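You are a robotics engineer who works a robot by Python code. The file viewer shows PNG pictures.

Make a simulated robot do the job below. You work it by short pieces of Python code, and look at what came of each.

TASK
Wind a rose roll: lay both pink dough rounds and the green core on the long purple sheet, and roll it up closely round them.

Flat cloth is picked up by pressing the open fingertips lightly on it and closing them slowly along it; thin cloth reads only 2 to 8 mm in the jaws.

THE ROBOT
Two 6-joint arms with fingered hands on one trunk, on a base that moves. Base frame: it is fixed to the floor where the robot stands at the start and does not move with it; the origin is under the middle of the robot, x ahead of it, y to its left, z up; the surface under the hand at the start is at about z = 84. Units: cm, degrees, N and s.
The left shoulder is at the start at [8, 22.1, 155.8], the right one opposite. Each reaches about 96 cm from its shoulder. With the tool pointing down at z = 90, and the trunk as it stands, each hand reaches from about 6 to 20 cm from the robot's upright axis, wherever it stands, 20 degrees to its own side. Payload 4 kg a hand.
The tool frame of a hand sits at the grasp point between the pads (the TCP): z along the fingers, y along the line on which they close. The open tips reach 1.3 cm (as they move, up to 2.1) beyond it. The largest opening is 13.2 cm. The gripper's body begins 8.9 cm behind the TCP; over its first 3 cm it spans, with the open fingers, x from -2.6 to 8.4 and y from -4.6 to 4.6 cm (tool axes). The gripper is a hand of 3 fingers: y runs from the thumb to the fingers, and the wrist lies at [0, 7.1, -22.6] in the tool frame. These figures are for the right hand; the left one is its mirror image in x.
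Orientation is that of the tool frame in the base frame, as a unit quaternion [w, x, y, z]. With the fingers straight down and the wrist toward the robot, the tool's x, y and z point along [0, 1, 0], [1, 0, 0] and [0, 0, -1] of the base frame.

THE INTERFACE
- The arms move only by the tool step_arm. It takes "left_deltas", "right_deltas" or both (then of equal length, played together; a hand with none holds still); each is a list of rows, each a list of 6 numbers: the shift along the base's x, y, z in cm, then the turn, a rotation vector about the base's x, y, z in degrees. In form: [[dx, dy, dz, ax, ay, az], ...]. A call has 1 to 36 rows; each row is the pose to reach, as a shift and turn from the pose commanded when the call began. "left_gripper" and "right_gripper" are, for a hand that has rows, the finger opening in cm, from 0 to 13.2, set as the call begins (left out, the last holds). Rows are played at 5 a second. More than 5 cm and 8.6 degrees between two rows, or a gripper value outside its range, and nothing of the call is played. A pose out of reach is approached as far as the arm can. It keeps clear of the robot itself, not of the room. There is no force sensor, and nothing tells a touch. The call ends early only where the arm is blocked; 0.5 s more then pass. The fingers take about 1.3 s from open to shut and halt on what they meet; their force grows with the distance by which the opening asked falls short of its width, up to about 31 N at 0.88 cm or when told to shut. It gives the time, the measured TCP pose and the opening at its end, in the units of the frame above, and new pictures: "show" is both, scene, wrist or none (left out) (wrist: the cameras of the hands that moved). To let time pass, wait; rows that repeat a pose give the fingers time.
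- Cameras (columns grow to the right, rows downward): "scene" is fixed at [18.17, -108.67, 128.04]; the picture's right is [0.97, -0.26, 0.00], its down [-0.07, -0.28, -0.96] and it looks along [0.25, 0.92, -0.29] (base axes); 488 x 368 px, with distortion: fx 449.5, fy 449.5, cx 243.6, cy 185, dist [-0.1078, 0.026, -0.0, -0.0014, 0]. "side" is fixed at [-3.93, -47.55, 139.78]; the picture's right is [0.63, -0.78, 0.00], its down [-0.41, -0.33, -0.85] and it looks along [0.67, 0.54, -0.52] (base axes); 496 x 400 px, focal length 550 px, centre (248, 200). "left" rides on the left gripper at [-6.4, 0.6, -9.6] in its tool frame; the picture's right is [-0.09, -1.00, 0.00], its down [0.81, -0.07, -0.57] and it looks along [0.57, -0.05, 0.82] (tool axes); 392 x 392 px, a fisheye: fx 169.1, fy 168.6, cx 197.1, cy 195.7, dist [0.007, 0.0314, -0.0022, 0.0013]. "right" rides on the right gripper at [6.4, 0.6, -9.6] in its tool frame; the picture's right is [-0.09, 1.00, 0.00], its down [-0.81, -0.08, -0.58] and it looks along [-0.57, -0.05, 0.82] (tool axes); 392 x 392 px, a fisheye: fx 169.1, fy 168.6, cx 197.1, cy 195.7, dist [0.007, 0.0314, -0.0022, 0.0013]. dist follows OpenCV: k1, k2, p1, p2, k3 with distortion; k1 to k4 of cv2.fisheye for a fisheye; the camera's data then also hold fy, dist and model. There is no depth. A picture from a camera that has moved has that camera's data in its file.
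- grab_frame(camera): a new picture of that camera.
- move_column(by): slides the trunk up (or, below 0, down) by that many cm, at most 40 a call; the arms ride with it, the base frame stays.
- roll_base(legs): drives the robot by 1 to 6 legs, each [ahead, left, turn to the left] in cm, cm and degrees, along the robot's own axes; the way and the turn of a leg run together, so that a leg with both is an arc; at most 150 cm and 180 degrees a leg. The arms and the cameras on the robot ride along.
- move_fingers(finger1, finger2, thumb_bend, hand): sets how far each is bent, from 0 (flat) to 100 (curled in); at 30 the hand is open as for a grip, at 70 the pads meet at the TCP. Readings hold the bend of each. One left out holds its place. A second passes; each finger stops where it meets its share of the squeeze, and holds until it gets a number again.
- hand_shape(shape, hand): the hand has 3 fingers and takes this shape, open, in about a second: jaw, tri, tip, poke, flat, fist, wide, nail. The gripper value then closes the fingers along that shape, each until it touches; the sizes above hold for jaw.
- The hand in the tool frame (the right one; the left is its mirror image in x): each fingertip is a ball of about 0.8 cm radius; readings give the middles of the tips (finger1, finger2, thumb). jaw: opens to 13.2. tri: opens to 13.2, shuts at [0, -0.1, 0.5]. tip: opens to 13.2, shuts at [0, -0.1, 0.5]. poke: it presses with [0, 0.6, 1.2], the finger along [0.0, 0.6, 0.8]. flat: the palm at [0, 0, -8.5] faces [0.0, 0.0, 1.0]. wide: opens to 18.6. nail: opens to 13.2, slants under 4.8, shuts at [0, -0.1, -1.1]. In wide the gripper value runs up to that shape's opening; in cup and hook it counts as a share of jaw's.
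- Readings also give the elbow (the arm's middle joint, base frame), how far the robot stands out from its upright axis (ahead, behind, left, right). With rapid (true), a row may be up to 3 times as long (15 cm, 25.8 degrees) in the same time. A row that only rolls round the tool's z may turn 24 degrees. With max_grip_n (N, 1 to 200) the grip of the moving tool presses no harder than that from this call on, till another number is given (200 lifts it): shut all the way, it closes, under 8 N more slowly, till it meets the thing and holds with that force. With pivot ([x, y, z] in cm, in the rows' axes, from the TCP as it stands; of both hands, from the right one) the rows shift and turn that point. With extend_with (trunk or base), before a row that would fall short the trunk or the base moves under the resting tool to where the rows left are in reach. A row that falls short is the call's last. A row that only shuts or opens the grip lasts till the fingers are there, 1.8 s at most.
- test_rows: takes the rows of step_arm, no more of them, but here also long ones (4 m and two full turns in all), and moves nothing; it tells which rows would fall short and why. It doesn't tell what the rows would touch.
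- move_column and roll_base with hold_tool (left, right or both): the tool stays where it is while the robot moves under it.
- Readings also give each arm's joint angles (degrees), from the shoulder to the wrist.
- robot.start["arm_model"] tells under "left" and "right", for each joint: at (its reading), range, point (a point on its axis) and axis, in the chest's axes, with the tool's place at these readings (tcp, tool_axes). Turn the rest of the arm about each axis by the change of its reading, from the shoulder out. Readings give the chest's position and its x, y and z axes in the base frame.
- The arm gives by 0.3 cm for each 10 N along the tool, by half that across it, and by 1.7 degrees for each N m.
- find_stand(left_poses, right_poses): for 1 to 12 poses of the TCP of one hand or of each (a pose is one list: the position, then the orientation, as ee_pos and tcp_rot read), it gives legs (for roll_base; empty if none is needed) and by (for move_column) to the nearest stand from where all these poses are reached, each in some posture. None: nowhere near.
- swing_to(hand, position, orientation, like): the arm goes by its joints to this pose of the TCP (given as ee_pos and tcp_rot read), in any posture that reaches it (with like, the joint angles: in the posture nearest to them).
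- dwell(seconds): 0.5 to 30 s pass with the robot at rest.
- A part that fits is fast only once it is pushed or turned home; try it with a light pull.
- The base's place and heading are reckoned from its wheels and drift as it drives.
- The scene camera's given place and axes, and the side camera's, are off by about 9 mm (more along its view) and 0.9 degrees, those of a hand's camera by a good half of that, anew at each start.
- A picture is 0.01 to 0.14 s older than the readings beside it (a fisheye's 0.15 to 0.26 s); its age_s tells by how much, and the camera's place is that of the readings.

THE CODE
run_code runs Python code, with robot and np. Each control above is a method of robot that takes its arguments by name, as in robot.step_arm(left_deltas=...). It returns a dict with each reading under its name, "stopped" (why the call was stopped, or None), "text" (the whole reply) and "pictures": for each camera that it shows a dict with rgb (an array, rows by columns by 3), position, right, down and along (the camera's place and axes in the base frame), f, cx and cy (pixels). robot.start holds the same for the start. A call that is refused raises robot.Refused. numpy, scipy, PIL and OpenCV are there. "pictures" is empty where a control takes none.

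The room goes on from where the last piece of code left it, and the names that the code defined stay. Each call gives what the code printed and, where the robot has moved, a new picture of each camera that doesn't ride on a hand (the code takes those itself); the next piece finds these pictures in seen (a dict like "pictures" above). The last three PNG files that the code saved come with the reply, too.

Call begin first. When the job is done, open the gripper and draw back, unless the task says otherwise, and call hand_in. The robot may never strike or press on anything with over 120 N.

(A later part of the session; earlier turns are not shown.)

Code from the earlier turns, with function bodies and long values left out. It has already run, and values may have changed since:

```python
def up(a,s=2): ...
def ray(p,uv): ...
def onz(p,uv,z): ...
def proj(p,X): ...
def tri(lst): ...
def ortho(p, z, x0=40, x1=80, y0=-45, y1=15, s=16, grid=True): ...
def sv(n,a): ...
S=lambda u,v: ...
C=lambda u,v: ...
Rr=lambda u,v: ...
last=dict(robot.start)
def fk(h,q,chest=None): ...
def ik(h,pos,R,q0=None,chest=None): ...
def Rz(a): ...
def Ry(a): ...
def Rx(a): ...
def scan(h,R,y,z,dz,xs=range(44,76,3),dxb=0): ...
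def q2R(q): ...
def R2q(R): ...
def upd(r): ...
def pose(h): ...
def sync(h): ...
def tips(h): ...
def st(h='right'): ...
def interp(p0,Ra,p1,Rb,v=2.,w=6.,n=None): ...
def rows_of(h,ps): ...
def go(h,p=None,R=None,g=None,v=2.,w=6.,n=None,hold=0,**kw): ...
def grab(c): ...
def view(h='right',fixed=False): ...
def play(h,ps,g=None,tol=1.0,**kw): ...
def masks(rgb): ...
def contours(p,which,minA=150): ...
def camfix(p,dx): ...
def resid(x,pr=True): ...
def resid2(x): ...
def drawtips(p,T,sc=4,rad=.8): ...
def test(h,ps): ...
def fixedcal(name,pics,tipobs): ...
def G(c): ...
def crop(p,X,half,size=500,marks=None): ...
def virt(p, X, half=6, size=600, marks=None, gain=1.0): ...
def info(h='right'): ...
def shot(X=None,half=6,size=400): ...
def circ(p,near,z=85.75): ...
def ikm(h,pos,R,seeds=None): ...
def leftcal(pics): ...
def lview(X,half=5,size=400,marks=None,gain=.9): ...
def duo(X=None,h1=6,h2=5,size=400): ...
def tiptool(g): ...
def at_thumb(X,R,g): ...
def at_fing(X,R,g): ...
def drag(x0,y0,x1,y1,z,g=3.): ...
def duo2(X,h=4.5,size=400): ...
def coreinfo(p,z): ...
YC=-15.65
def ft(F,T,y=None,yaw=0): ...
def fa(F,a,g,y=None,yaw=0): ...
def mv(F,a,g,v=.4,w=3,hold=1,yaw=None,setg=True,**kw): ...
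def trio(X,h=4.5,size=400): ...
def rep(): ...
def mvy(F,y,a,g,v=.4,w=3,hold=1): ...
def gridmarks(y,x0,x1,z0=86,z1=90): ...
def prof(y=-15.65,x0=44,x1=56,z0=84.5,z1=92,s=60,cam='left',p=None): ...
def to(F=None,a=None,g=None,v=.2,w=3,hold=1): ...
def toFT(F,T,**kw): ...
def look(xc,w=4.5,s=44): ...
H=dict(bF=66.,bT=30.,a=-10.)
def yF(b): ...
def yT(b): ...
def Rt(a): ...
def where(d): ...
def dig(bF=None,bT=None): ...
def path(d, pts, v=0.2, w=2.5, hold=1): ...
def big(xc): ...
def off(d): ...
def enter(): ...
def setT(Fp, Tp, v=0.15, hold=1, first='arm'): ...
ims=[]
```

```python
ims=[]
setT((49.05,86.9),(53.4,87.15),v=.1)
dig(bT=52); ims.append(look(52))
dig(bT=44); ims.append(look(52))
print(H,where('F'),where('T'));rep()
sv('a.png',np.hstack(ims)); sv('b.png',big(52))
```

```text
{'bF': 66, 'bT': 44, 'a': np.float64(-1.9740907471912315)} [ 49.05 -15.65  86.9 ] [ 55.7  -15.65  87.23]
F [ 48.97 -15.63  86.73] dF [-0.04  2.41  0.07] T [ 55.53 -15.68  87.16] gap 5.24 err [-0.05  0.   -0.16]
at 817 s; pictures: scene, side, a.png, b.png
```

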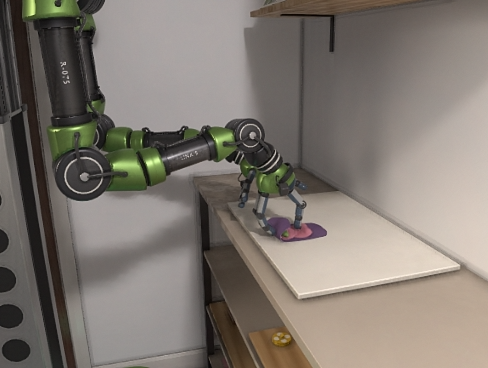

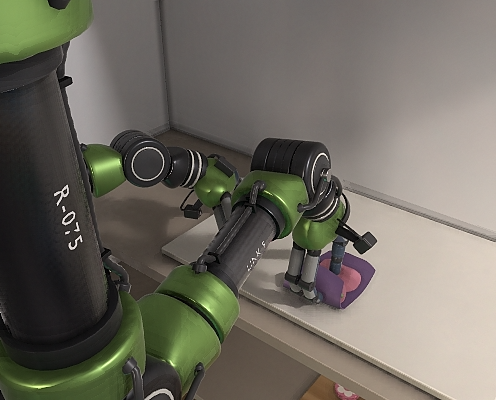

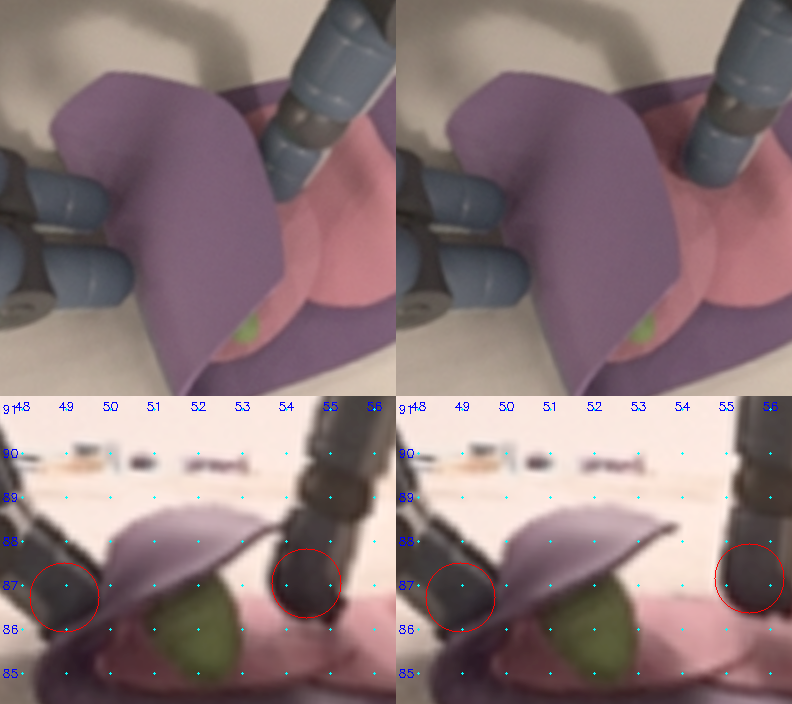

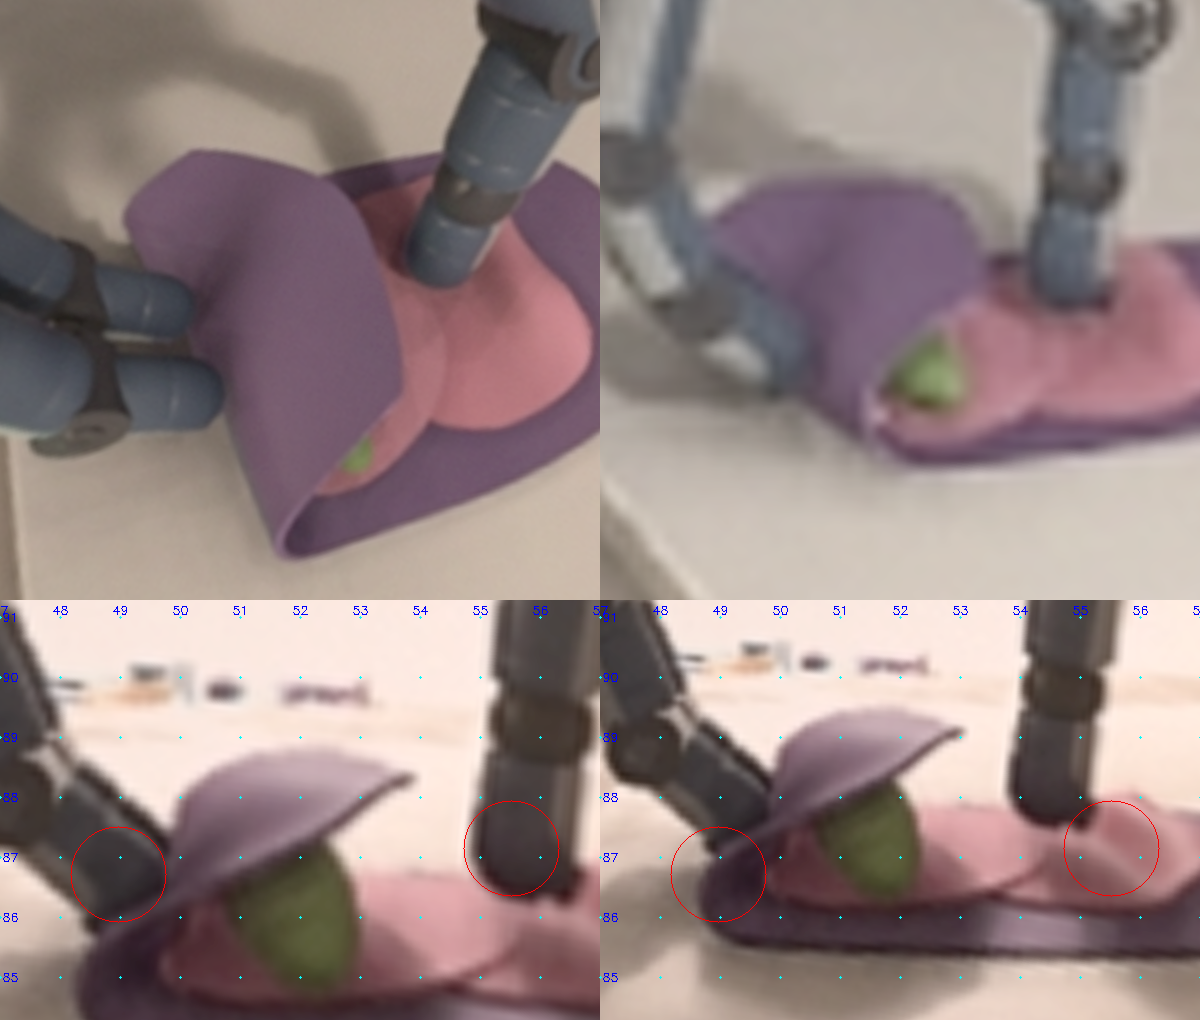

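```python
ims=[]
path('F',[(49.1,86.92,-24)],v=.15,w=2.5)
print(where('T'))
setT((49.15,86.95),(53.7,89.6),v=.1)
print(H)
ims.append(look(52))
setT((49.2,86.95),(53.55,88.8),v=.1); ims.append(look(52))
setT((49.25,86.95),(53.5,88.2),v=.1); ims.append(look(52))
print(H,where('F'),where('T'));rep()
sv('a.png',np.hstack(ims))
```

```text
[ 55.14 -15.65  89.72]
{'bF': 66, 'bT': 52.50000000000032, 'a': np.float64(-29.128804159158193)}
{'bF': 66, 'bT': 57.60000000000039, 'a': np.float64(-15.096226385521296)} [ 49.25 -15.65  86.95] [ 53.5  -15.65  88.2 ]
F [ 49.23 -15.41  86.91] dF [-0.04  2.41  0.06] T [ 53.6  -15.47  88.23] gap 3.21 err [-0.    0.21 -0.02]
at 828 s; pictures: scene, side, a.png
```

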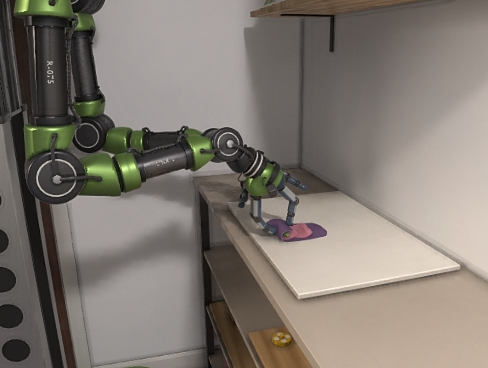

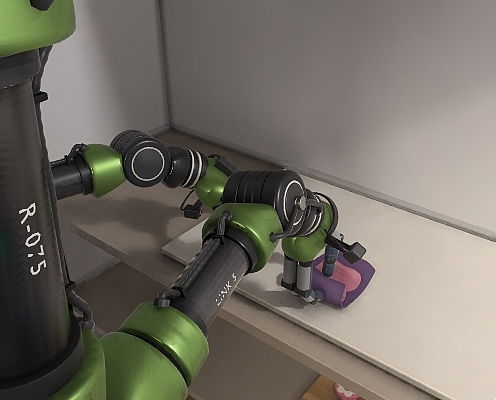

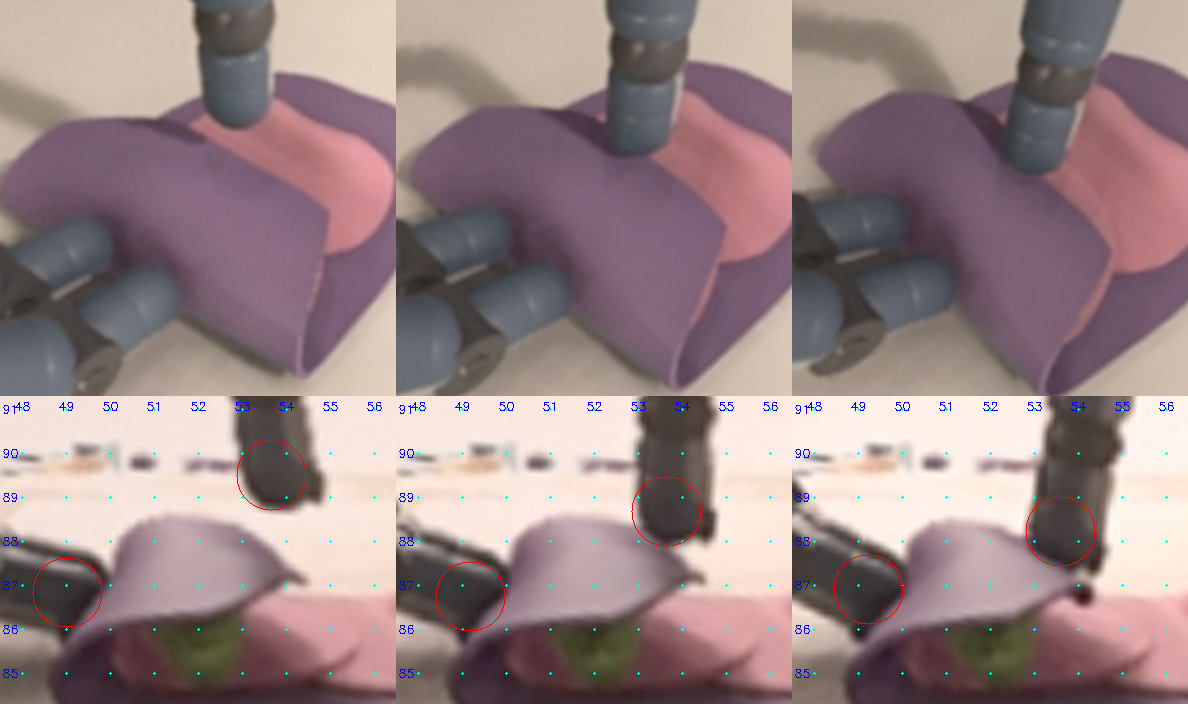

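```python
ims=[]
setT((49.4,86.95),(53.5,87.8),v=.1); ims.append(look(52))
setT((49.55,86.92),(53.45,87.5),v=.1); ims.append(look(52))
print(H,where('F'),where('T'));rep()
sv('a.png',np.hstack(ims)); sv('b.png',big(52))
```

```text
{'bF': 66, 'bT': 60.600000000000435, 'a': np.float64(-7.004611086147291)} [ 49.55 -15.65  86.92] [ 53.45 -15.65  87.5 ]
F [ 49.52 -15.45  86.76] dF [-0.04  2.41  0.06] T [ 53.54 -15.46  87.41] gap 2.72 err [-0.01  0.18 -0.15]
at 834 s; pictures: scene, side, a.png, b.png
```

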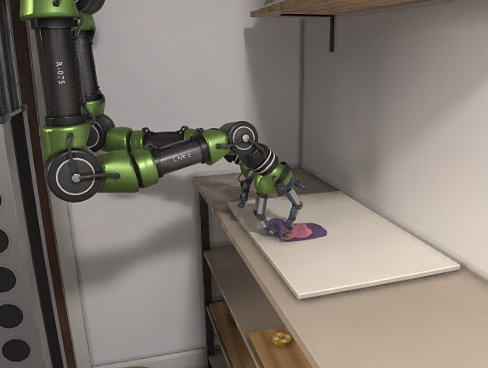

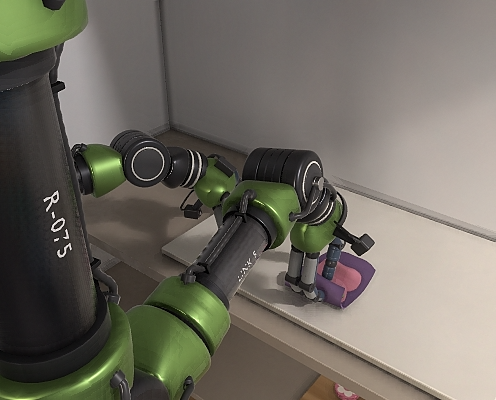

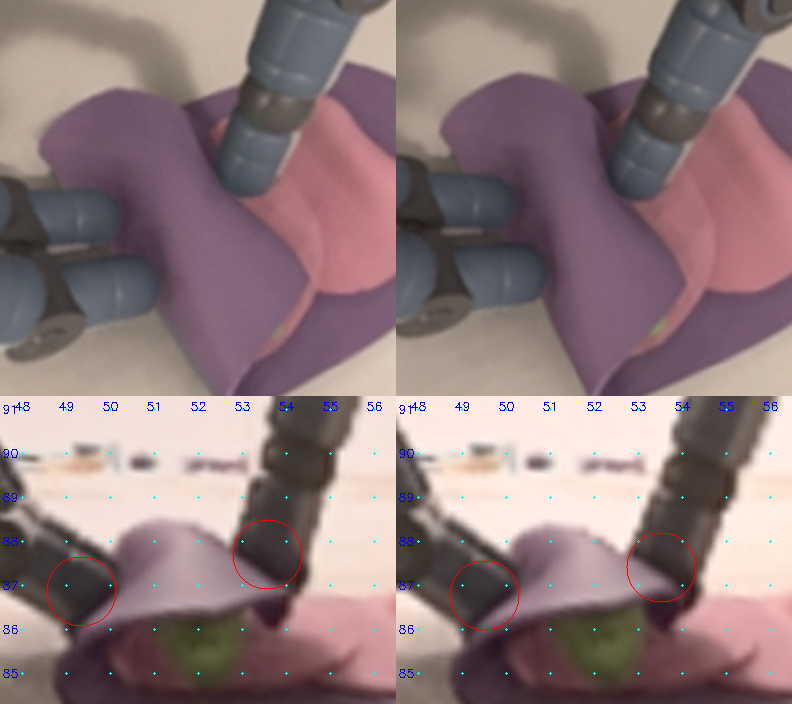

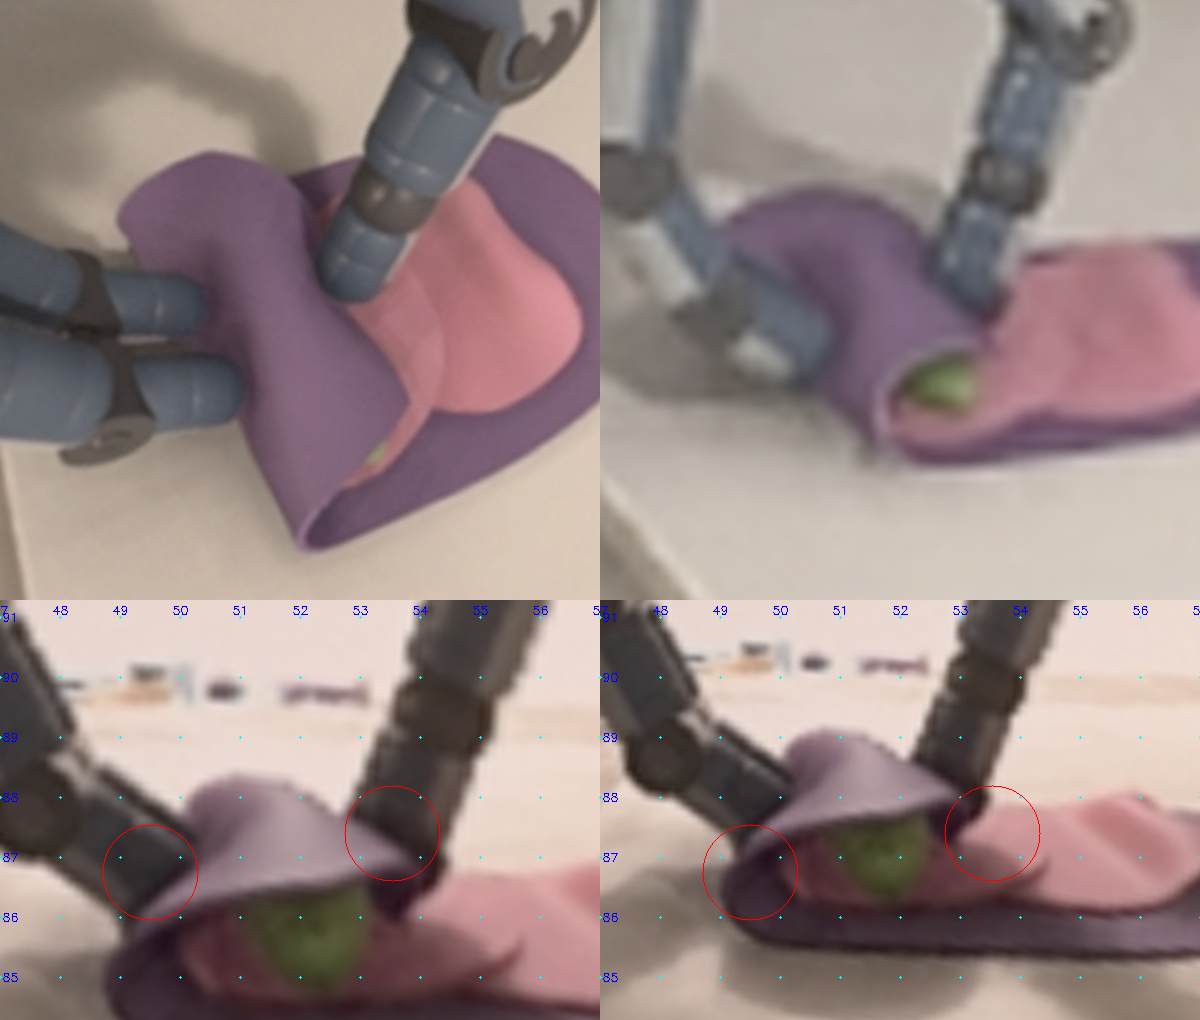

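```python
ims=[]
setT((49.68,86.98),(53.25,87.3),v=.1); ims.append(look(52))
print(H);rep()
def cen(): return (where('F')+where('T'))/2
def pc(pts,v=.12,w=2.,hold=1):
    # move the middle between F and T: pts (x,z,tilt)
    o=(off('F')+off('T'))/2;cur=cen();a0=H['a'];ps=[]
    for pt in pts:
        X=np.array([pt[0],YC,pt[1]],float);a=pt[2]
        n=max(1,int(np.ceil(max(np.linalg.norm(X-cur)/v,abs(a-a0)/w))))
        for k in range(1,n+1):
            s=k/n;R=Rt(a0+(a-a0)*s);ps.append((cur+(X-cur)*s-R@o,R))
        cur,a0=X,a
    H['a']=a0
    return play('right',ps+[ps[-1]]*hold)
print(cen())
pc([(51.65,87.7,3)]); ims.append(look(52)); rep()
sv('a.png',np.hstack(ims))
```

```text
{'bF': 66, 'bT': 62.800000000000466, 'a': np.float64(-3.5216853606441623)}
F [ 49.73 -15.52  86.91] dF [-0.03  2.41  0.06] T [ 53.5  -15.55  87.22] gap 2.44 err [ 0.07  0.1  -0.06]
[ 51.46 -15.65  87.14]
F [ 50.03 -15.44  87.53] dF [-0.02  2.41  0.07] T [ 53.82 -15.47  87.43] gap 2.43 err [ 0.19  0.18 -0.2 ]
at 838 s; pictures: scene, side, a.png
```

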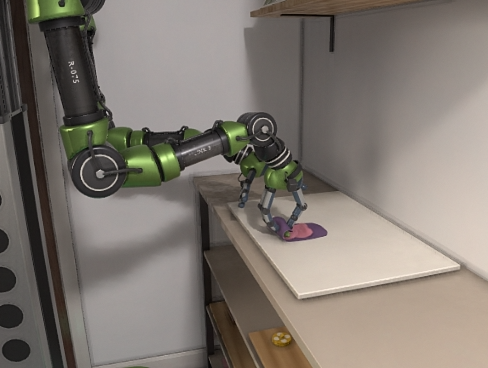

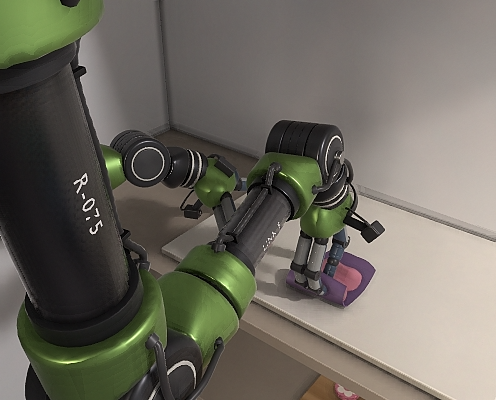

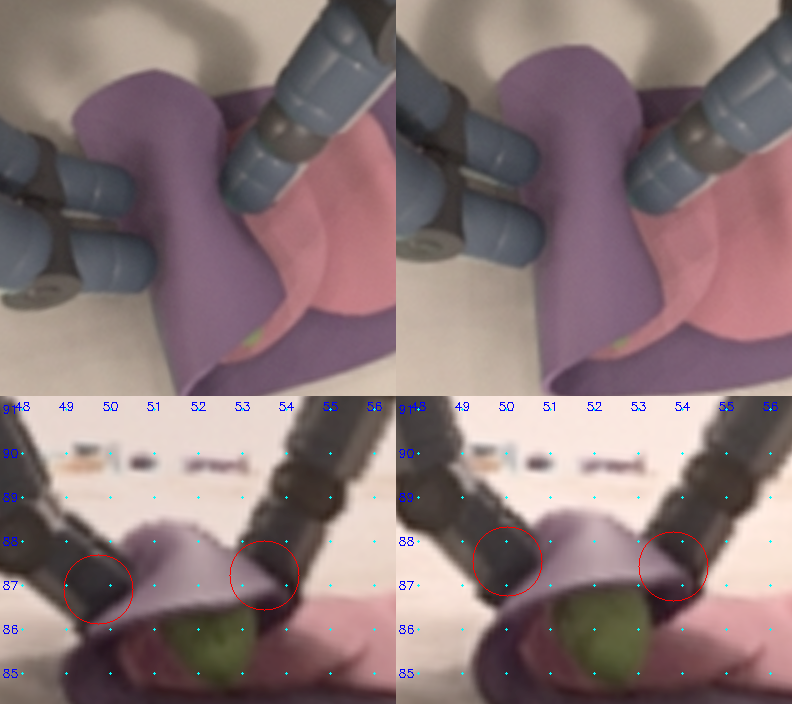

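```python
print({k:v for k,v in last.items() if k not in('pictures','text')} if isinstance(last,dict) else last)
sv('b.png',big(52))
```

```text
{'stopped': None, 't': 837.9, 'left_ee_pos': [54.51, -4.45, 90.71], 'left_tcp_rot': [0.263, 0.727, -0.508, 0.379], 'left_finger_gap': 18.3, 'left_shape': 'wide', 'left_bend': [2.0, 2.0, 27.0], 'left_fingertips': [[-1.22, 10.18, -1.24], [1.17, 10.24, -1.21], [0.01, -10.01, -1.18]], 'left_joint angles': [-19.2, -4.4, 0.0, 96.4, 9.5, -28.2, -124.9], 'left_elbow': [8.59, 21.82, 106.22], 'right_ee_pos': [51.52, -15.47, 87.97], 'right_tcp_rot': [-0.017, -0.706, 0.707, 0.018], 'right_finger_gap': 2.43, 'right_shape': 'fingers', 'right_bend': [66.0, 66.0, 62.0], 'right_fingertips': [[1.18, 1.45, 0.55], [-1.23, 1.48, 0.48], [0.0, -2.32, 0.43]], 'right_joint angles': [-10.1, -0.1, 0.0, 104.0, -6.7, -67.2, -169.3], 'right_elbow': [11.74, -21.41, 106.3], 'trunk travel left (down, up)': [-69.1, 14.9], 'robot x, y, heading': [0.07, -0.02, -0.0], 'stands out': [64.9, 29.0, 31.2, 30.4], 'chest position': [0.24, -0.0, 143.96], 'chest axes': [[1.0, 0.0, -0.0018], [0.0, 1.0, 0.0001], [0.0018, -0.0001, 1.0]], 'arm_model': {'left': {'at': [0.01, 38.58, 0.0, 37.61, 0.0, -115.94, -0.04], 'range': [[-107.0, 107.0], [-66.0, 124.0], [0.0, 0.0], [2.0, 147.0], [-164.0, 164.0], [-115.0, 115.0], [-172.0, 172.0]], 'point': [[7.4, 22.08, 10.4], [7.44, 22.08, 0.04], [14.49, 22.08, -8.73], [33.89, 22.09, -26.81], [43.64, 22.09, -33.07], [66.24, 22.09, -38.54], [61.79, 22.09, -43.94]], 'axis': [[-0.0036, 0.0, 1.0], [0.0001, -1.0, 0.0], [0.0, 0.0, 0.0], [0.0001, -1.0, 0.0], [-0.972, -0.0001, 0.2351], [0.0001, -1.0, 0.0], [0.6366, 0.0, 0.7712]], 'slides': [False, False, False, False, False, False, False], 'tcp': [59.35, 22.08, -61.16], 'tool_axes': [[0.0005, 1.0,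 -0.0004], [1.0, -0.0005, 0.0081], [0.0081, -0.0004, -1.0]]}, 'right': {'at': [0.0, 38.76, 0.0, 37.32, 0.0, -115.94, 0.0], 'range': [[-107.0, 107.0], [-66.0, 124.0], [0.0, 0.0], [2.0, 147.0], [-164.0, 164.0], [-115.0, 115.0], [-172.0, 172.0]], 'point': [[7.4, -22.08, 10.4], [7.44, -22.08, 0.04], [14.52, -22.08, -8.71], [33.97, -22.08, -26.73], [43.7, -22.08, -33.01], [66.3, -22.09, -38.53], [61.83, -22.09, -43.91]], 'axis': [[0.0036, 0.0, -1.0], [-0.0001, -1.0, 0.0], [0.0, 0.0, 0.0], [-0.0001, -1.0, 0.0], [0.9715, -0.0001, -0.2371], [0.0, -1.0, 0.0001], [-0.6382, 0.0, -0.7699]], 'slides': [False, False, False, False, False, False, False], 'tcp': [59.36, -22.09, -61.13], 'tool_axes': [[0.0, 1.0, -0.0001], [1.0, 0.0, 0.006], [0.006, -0.0001, -1.0]]}}, "right joints allow a turn about the tool's z of": [90.0, 0.0], 'right hand out of reach, approached as far as the arm can': 'row 1 (row 1: joint 5 at its end (1 is at the shoulder); short by 0.4 cm and 3.0 degrees)', "left joints allow a turn about the tool's z of": [10.0, -320.0]}
at 839 s; pictures: scene, side, b.png
```

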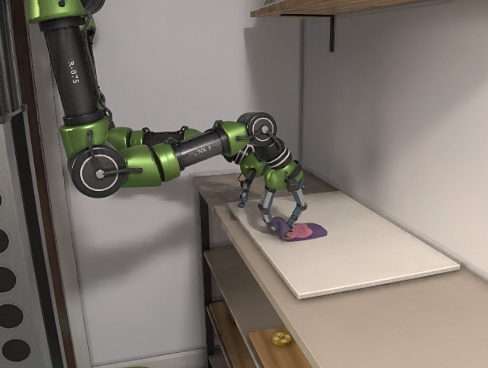

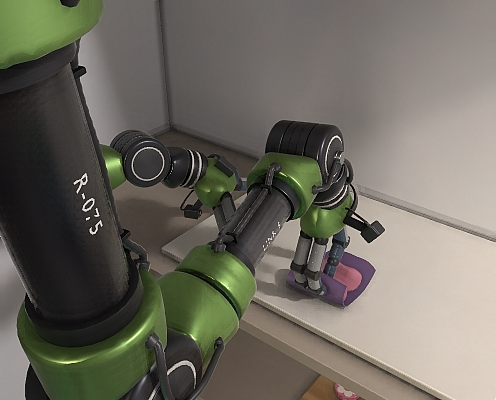

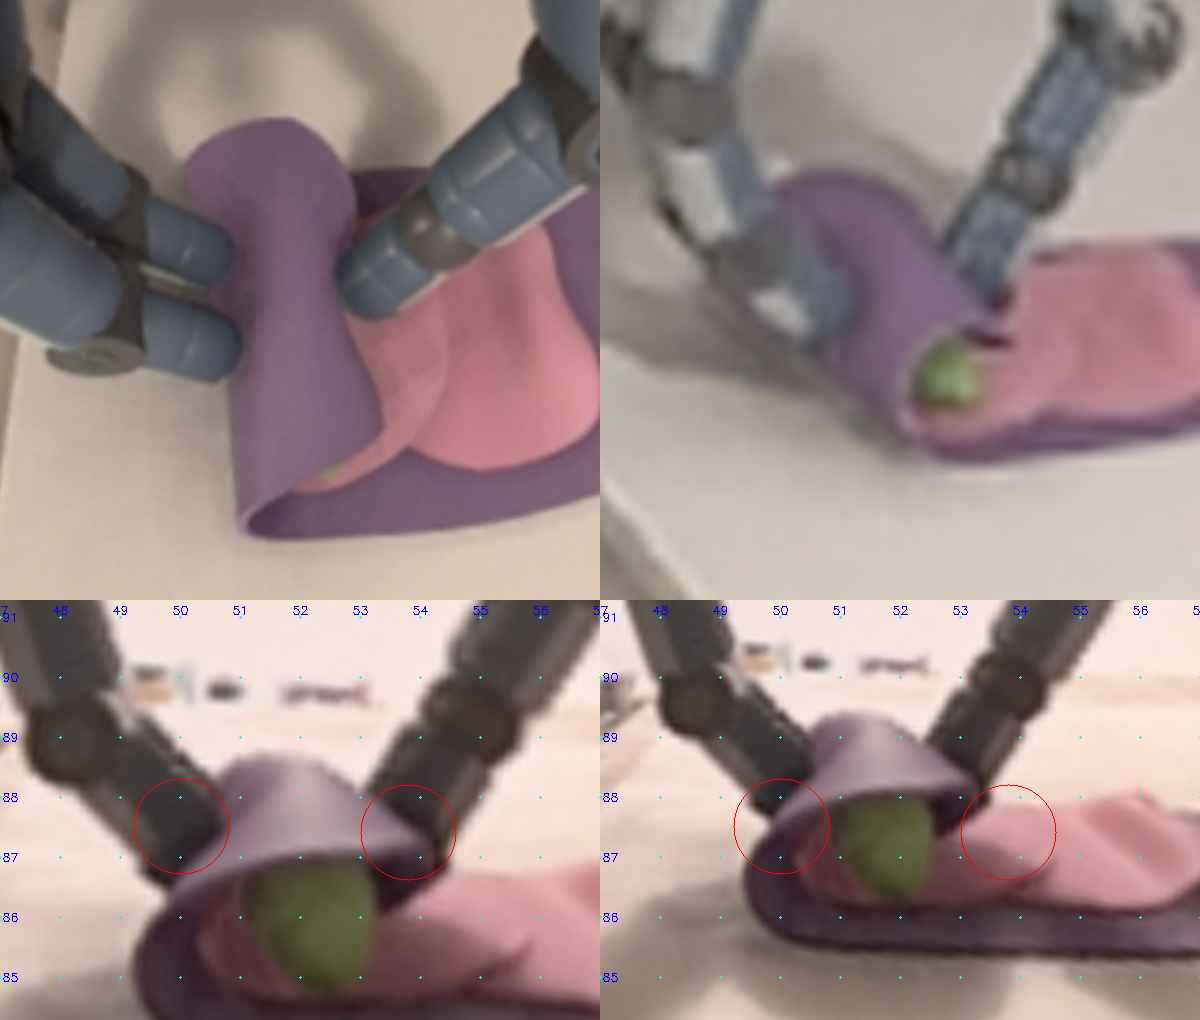

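```python
ims=[]
dig(bT=64.4); rep(); print(cen())
pc([(52.1,88.25,12)]); ims.append(look(52.5)); rep()
pc([(52.7,88.7,24)]); ims.append(look(52.5)); rep()
sv('a.png',np.hstack(ims)); sv('b.png',big(52.5))
```

```text
F [ 50.   -15.46  87.52] dF [-0.02  2.41  0.07] T [ 53.33 -15.48  87.43] gap 2.07 err [ 0.16  0.16 -0.21]
[ 51.52 -15.65  87.71]
F [ 50.4  -15.59  88.3 ] dF [-0.01  2.41  0.08] T [ 53.67 -15.61  87.68] gap 2.1 err [-0.04  0.03 -0.24]
F [ 51.17 -15.47  89.35] dF [0.09 2.41 0.08] T [ 54.24 -15.6   88.06] gap 2.09 err [0.04 0.1  0.02]
at 845 s; pictures: scene, side, a.png, b.png
```

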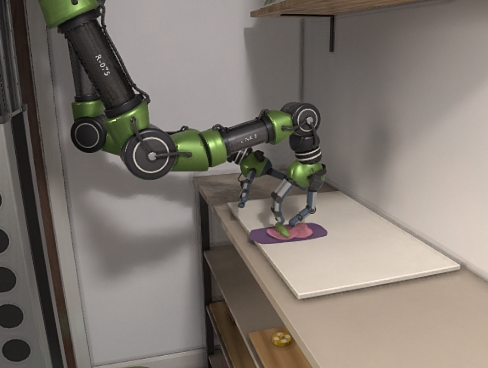

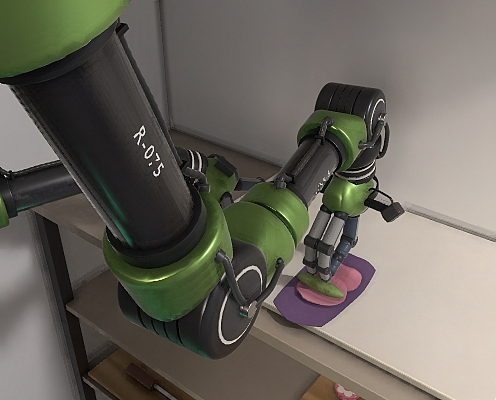

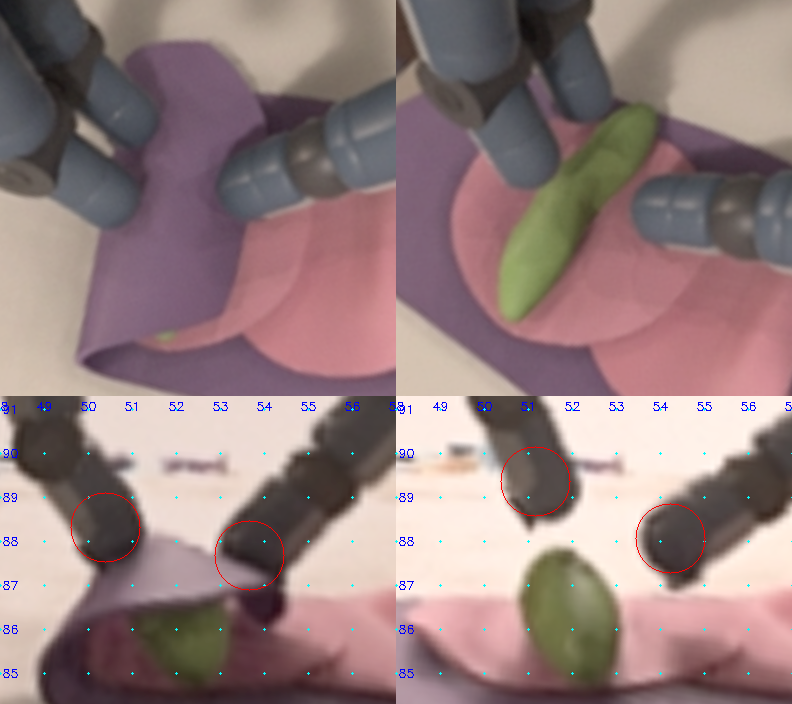

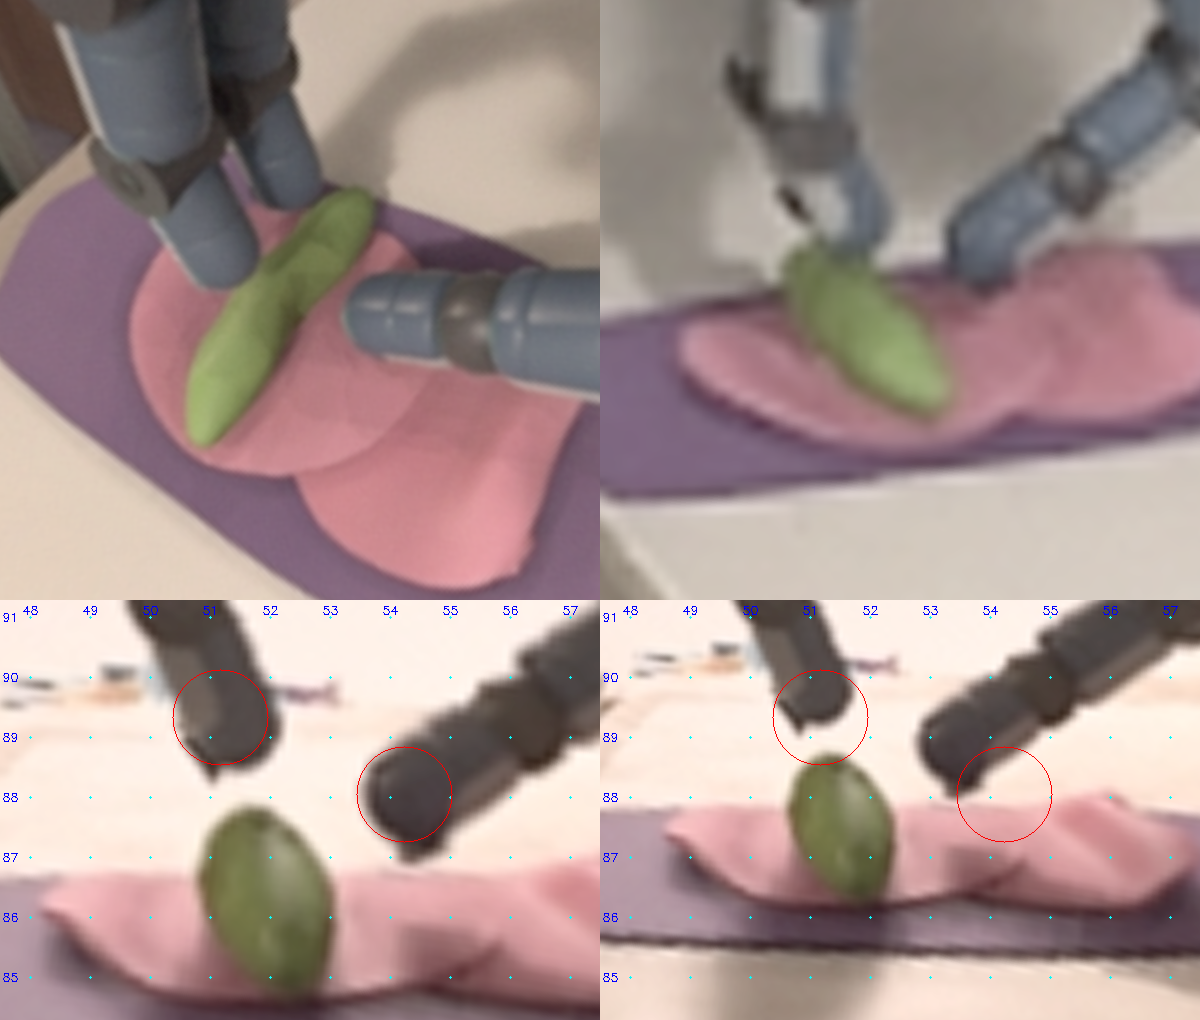

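```python
go('right',(50,-15.5,93),Rt(-10)); H['a']=-10; dig(40,30)
robot.dwell(seconds=.5)
p=G('right')
sv('a.png',ortho(p,85.9,40,66,-24,-7,36))
try: print(coreinfo(p,86.9))
except Exception as e: print(e)
```

```text
[ 51.74 -15.57   1.71   8.47 178.13]
at 849 s; pictures: scene, side, a.png
```

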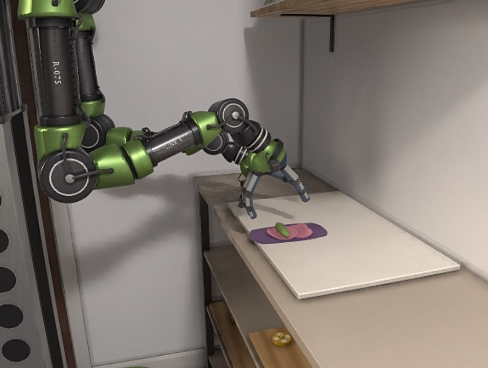

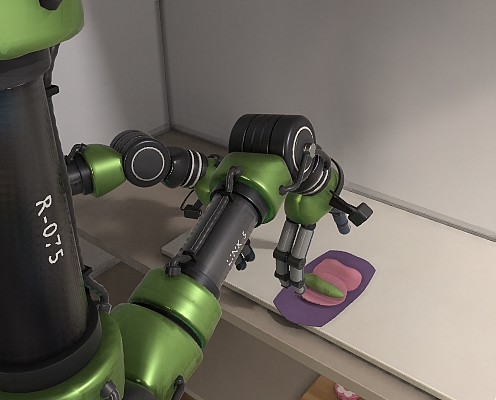

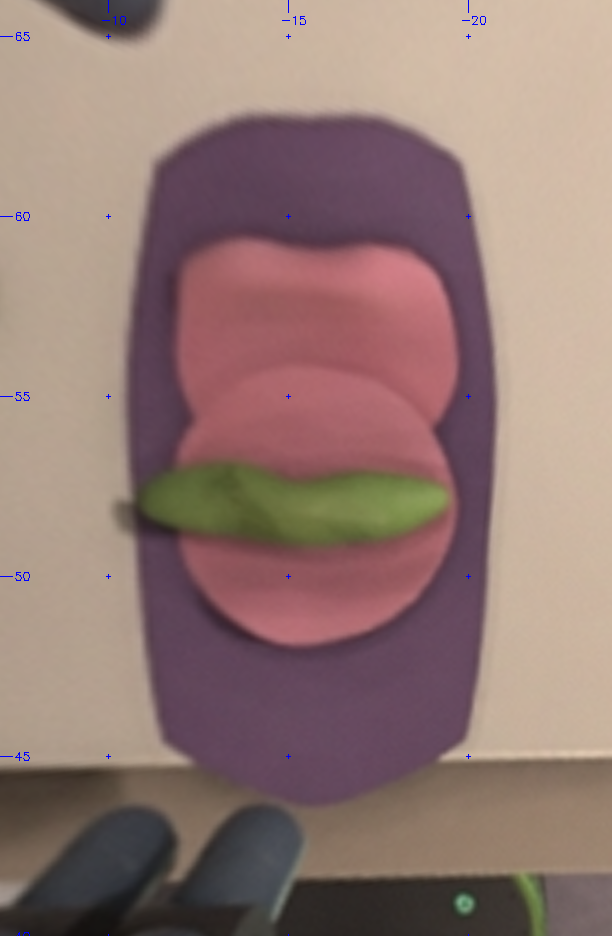

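```python
dig(66,30)
path('F',[(46.9,88.5,-10)],v=.8)
path('F',[(46.9,86.33,-10)],v=.2,hold=2);rep()
path('F',[(45.55,86.33,-10)],v=.1,hold=2);rep()
path('F',[(45.55,88.5,-10)],v=.3)
go('right',(50,-15.5,93),Rt(-10)); H['a']=-10
robot.dwell(seconds=.5)
p=G('right')
sv('a.png',ortho(p,85.9,40,66,-24,-7,30))
print(coreinfo(p,86.9))
```

```text
F [ 46.86 -15.64  86.28] dF [-0.06  2.35 -0.07] T [ 55.61 -15.63  87.99] gap 7.54 err [-0.07  0.08 -0.01]
F [ 45.75 -15.62  86.32] dF [-0.03  2.43 -0.06] T [ 54.34 -15.67  87.87] gap 7.31 err [ 0.01  0.04 -0.13]
[ 51.44 -15.43   1.72   8.5  178.68]
at 861 s; pictures: scene, side, a.png
```

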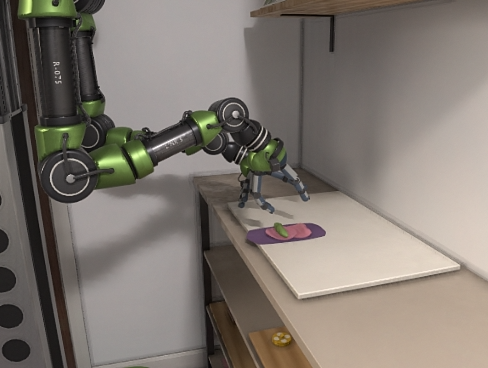

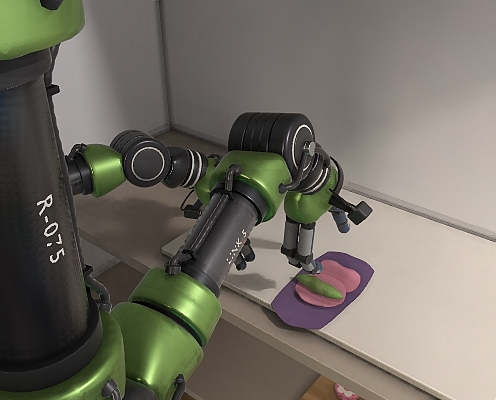

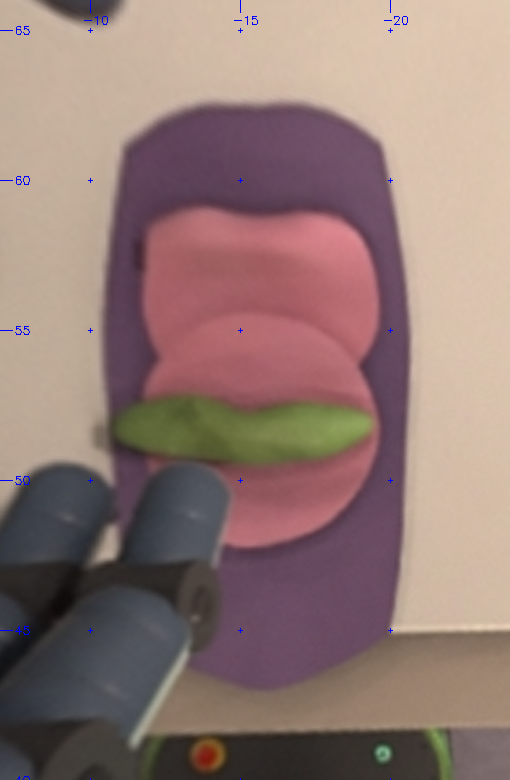

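```python
dig(35,30)
path('T',[(61.6,89,13)],v=.8,w=3)
path('T',[(61.6,86.3,13)],v=.2,hold=2);rep()
path('T',[(60.3,86.3,13)],v=.1,hold=2);rep()
path('T',[(60.3,89,13)],v=.3)
go('right',(50,-15.5,93),Rt(-10)); H['a']=-10
robot.dwell(seconds=.5)
p=G('right')
sv('a.png',ortho(p,85.9,40,66,-24,-7,30))
print(coreinfo(p,86.9))
```

```text
F [ 48.01 -15.38  89.27] dF [0.05 2.41 0.05] T [ 61.7  -15.46  86.34] gap 12.53 err [0.09 0.18 0.08]
F [ 46.65 -15.52  89.15] dF [0.06 2.41 0.06] T [ 60.73 -15.59  86.39] gap 12.85 err [ 0.04  0.02 -0.03]
[ 51.24 -15.52   1.68   8.44 178.53]
at 876 s; pictures: scene, side, a.png
```

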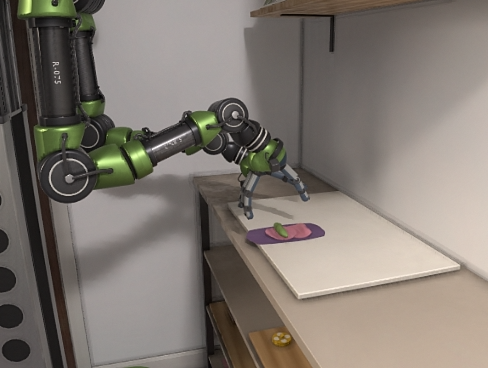

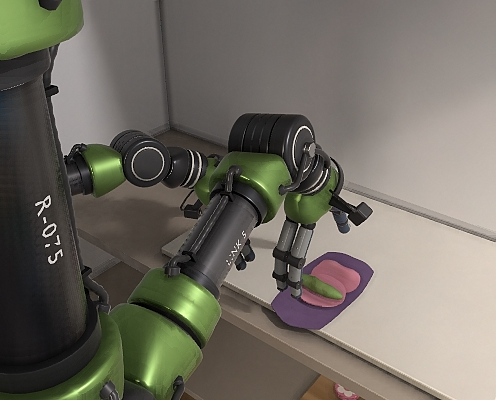

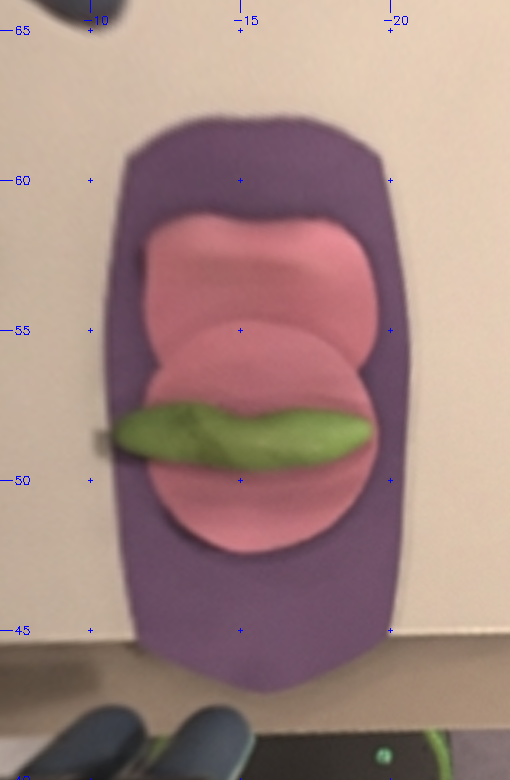

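```python
dig(66,30)
enter()
ims=[look(46)]
path('F',[(43.85,85.6,-29),(44.3,86.5,-22)],v=.15); ims.append(look(46))
path('F',[(44.9,86.7,-15),(45.5,86.7,-12)],v=.15); ims.append(look(48)); rep()
sv('a.png',np.hstack(ims))
```

```text
F [ 43.92 -15.4   84.84] dF [0.32 2.36 0.12] T [ 51.4  -15.39  89.41] gap 7.66 err [0.14 0.28 0.09]
F [ 45.53 -15.56  86.57] dF [0.04 2.27 0.05] T [ 54.22 -15.56  88.48] gap 7.56 err [ 0.08  0.11 -0.15]
at 900 s; pictures: scene, side, a.png
```

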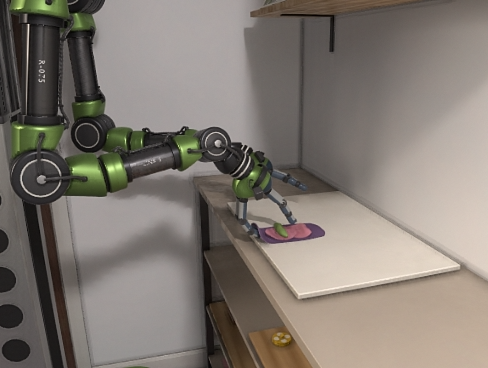

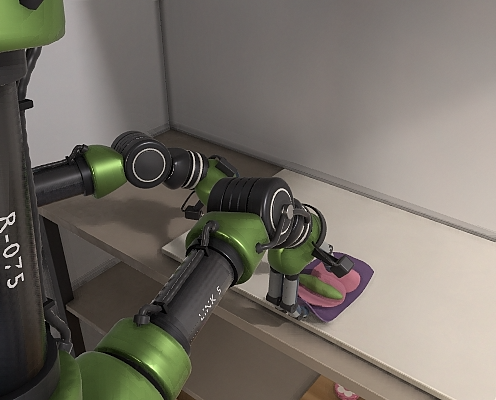

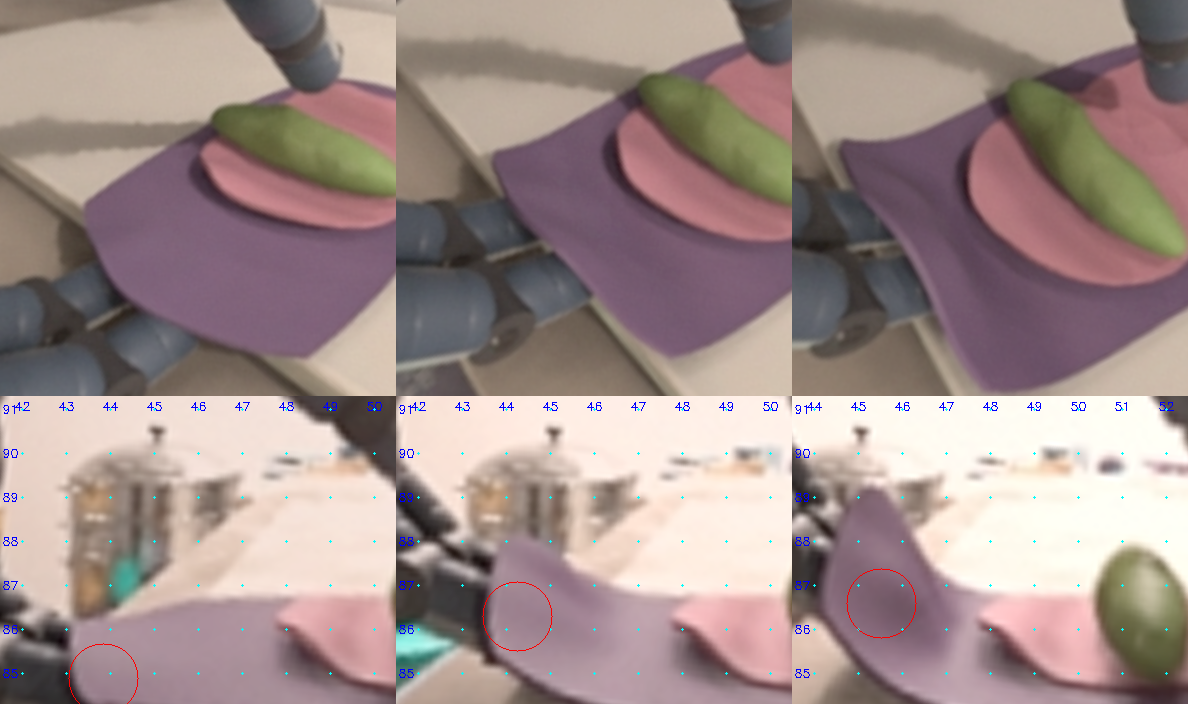

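```python
ims=[]
setT((45.6,86.72),(53.3,87.6),v=.15,first='thumb')
setT((45.6,86.72),(53.3,86.9),v=.12)
for k,x in enumerate([45.9,46.2,46.5,46.8,47.1,47.4]):
    setT((x,86.74+max(0,x-46.8)*.12),(53.3,86.9),v=.1)
    if k%2==1: ims.append(look(50))
print(H);rep()
sv('a.png',np.hstack(ims))
```

```text
{'bF': 66, 'bT': 48.600000000000264, 'a': np.float64(0.11635610482064773)}
F [ 47.16 -15.7   86.7 ] dF [0.05 2.27 0.04] T [ 53.37 -15.68  86.75] gap 4.78 err [-0.19 -0.03 -0.14]
at 920 s; pictures: scene, side, a.png
```

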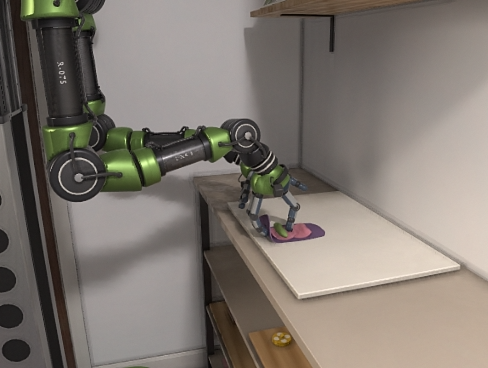

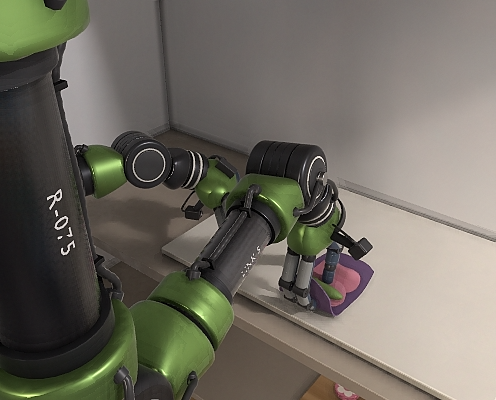

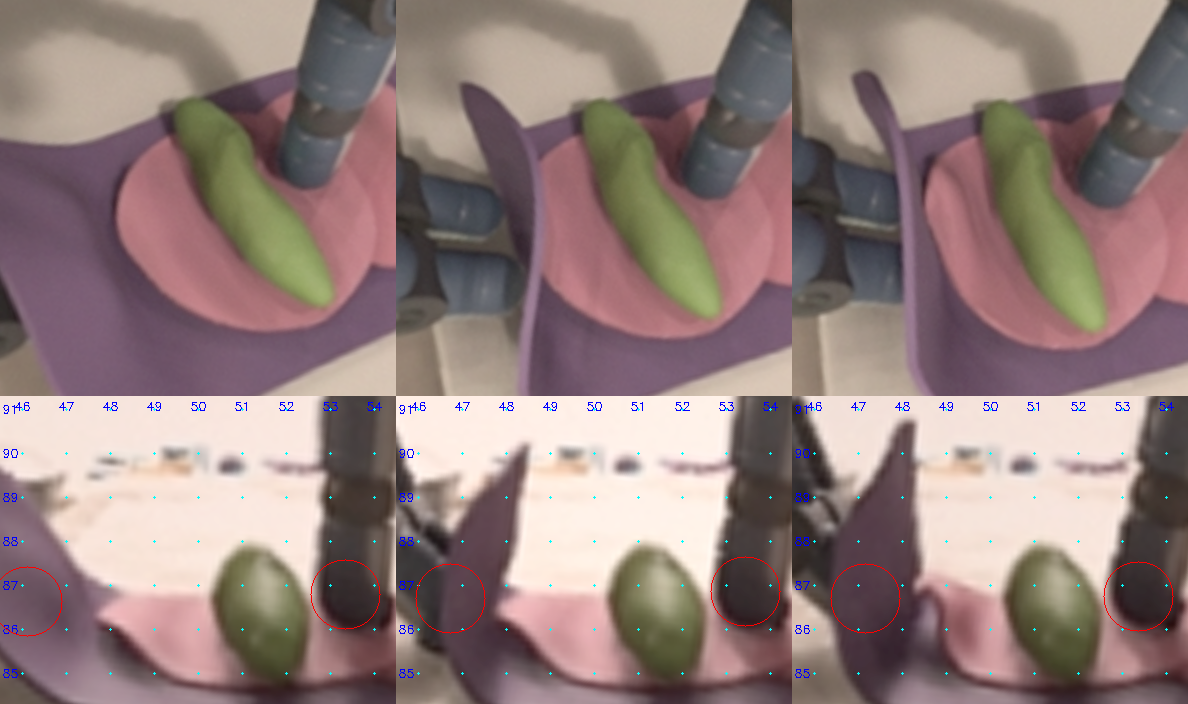

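```python
ims=[]
for k,(x,z) in enumerate([(47.6,86.95),(47.8,87.05),(48.0,87.1)]):
    setT((x,z),(53.25,86.92),v=.1)
    ims.append(look(50.5))
print(H);rep()
sv('a.png',np.hstack(ims))
```

```text
{'bF': 66, 'bT': 52.550000000000324, 'a': np.float64(3.0538201901036848)}
F [ 47.95 -15.52  86.98] dF [0.07 2.27 0.03] T [ 53.42 -15.57  86.73] gap 4.21 err [-0.01  0.14 -0.15]
at 927 s; pictures: scene, side, a.png
```

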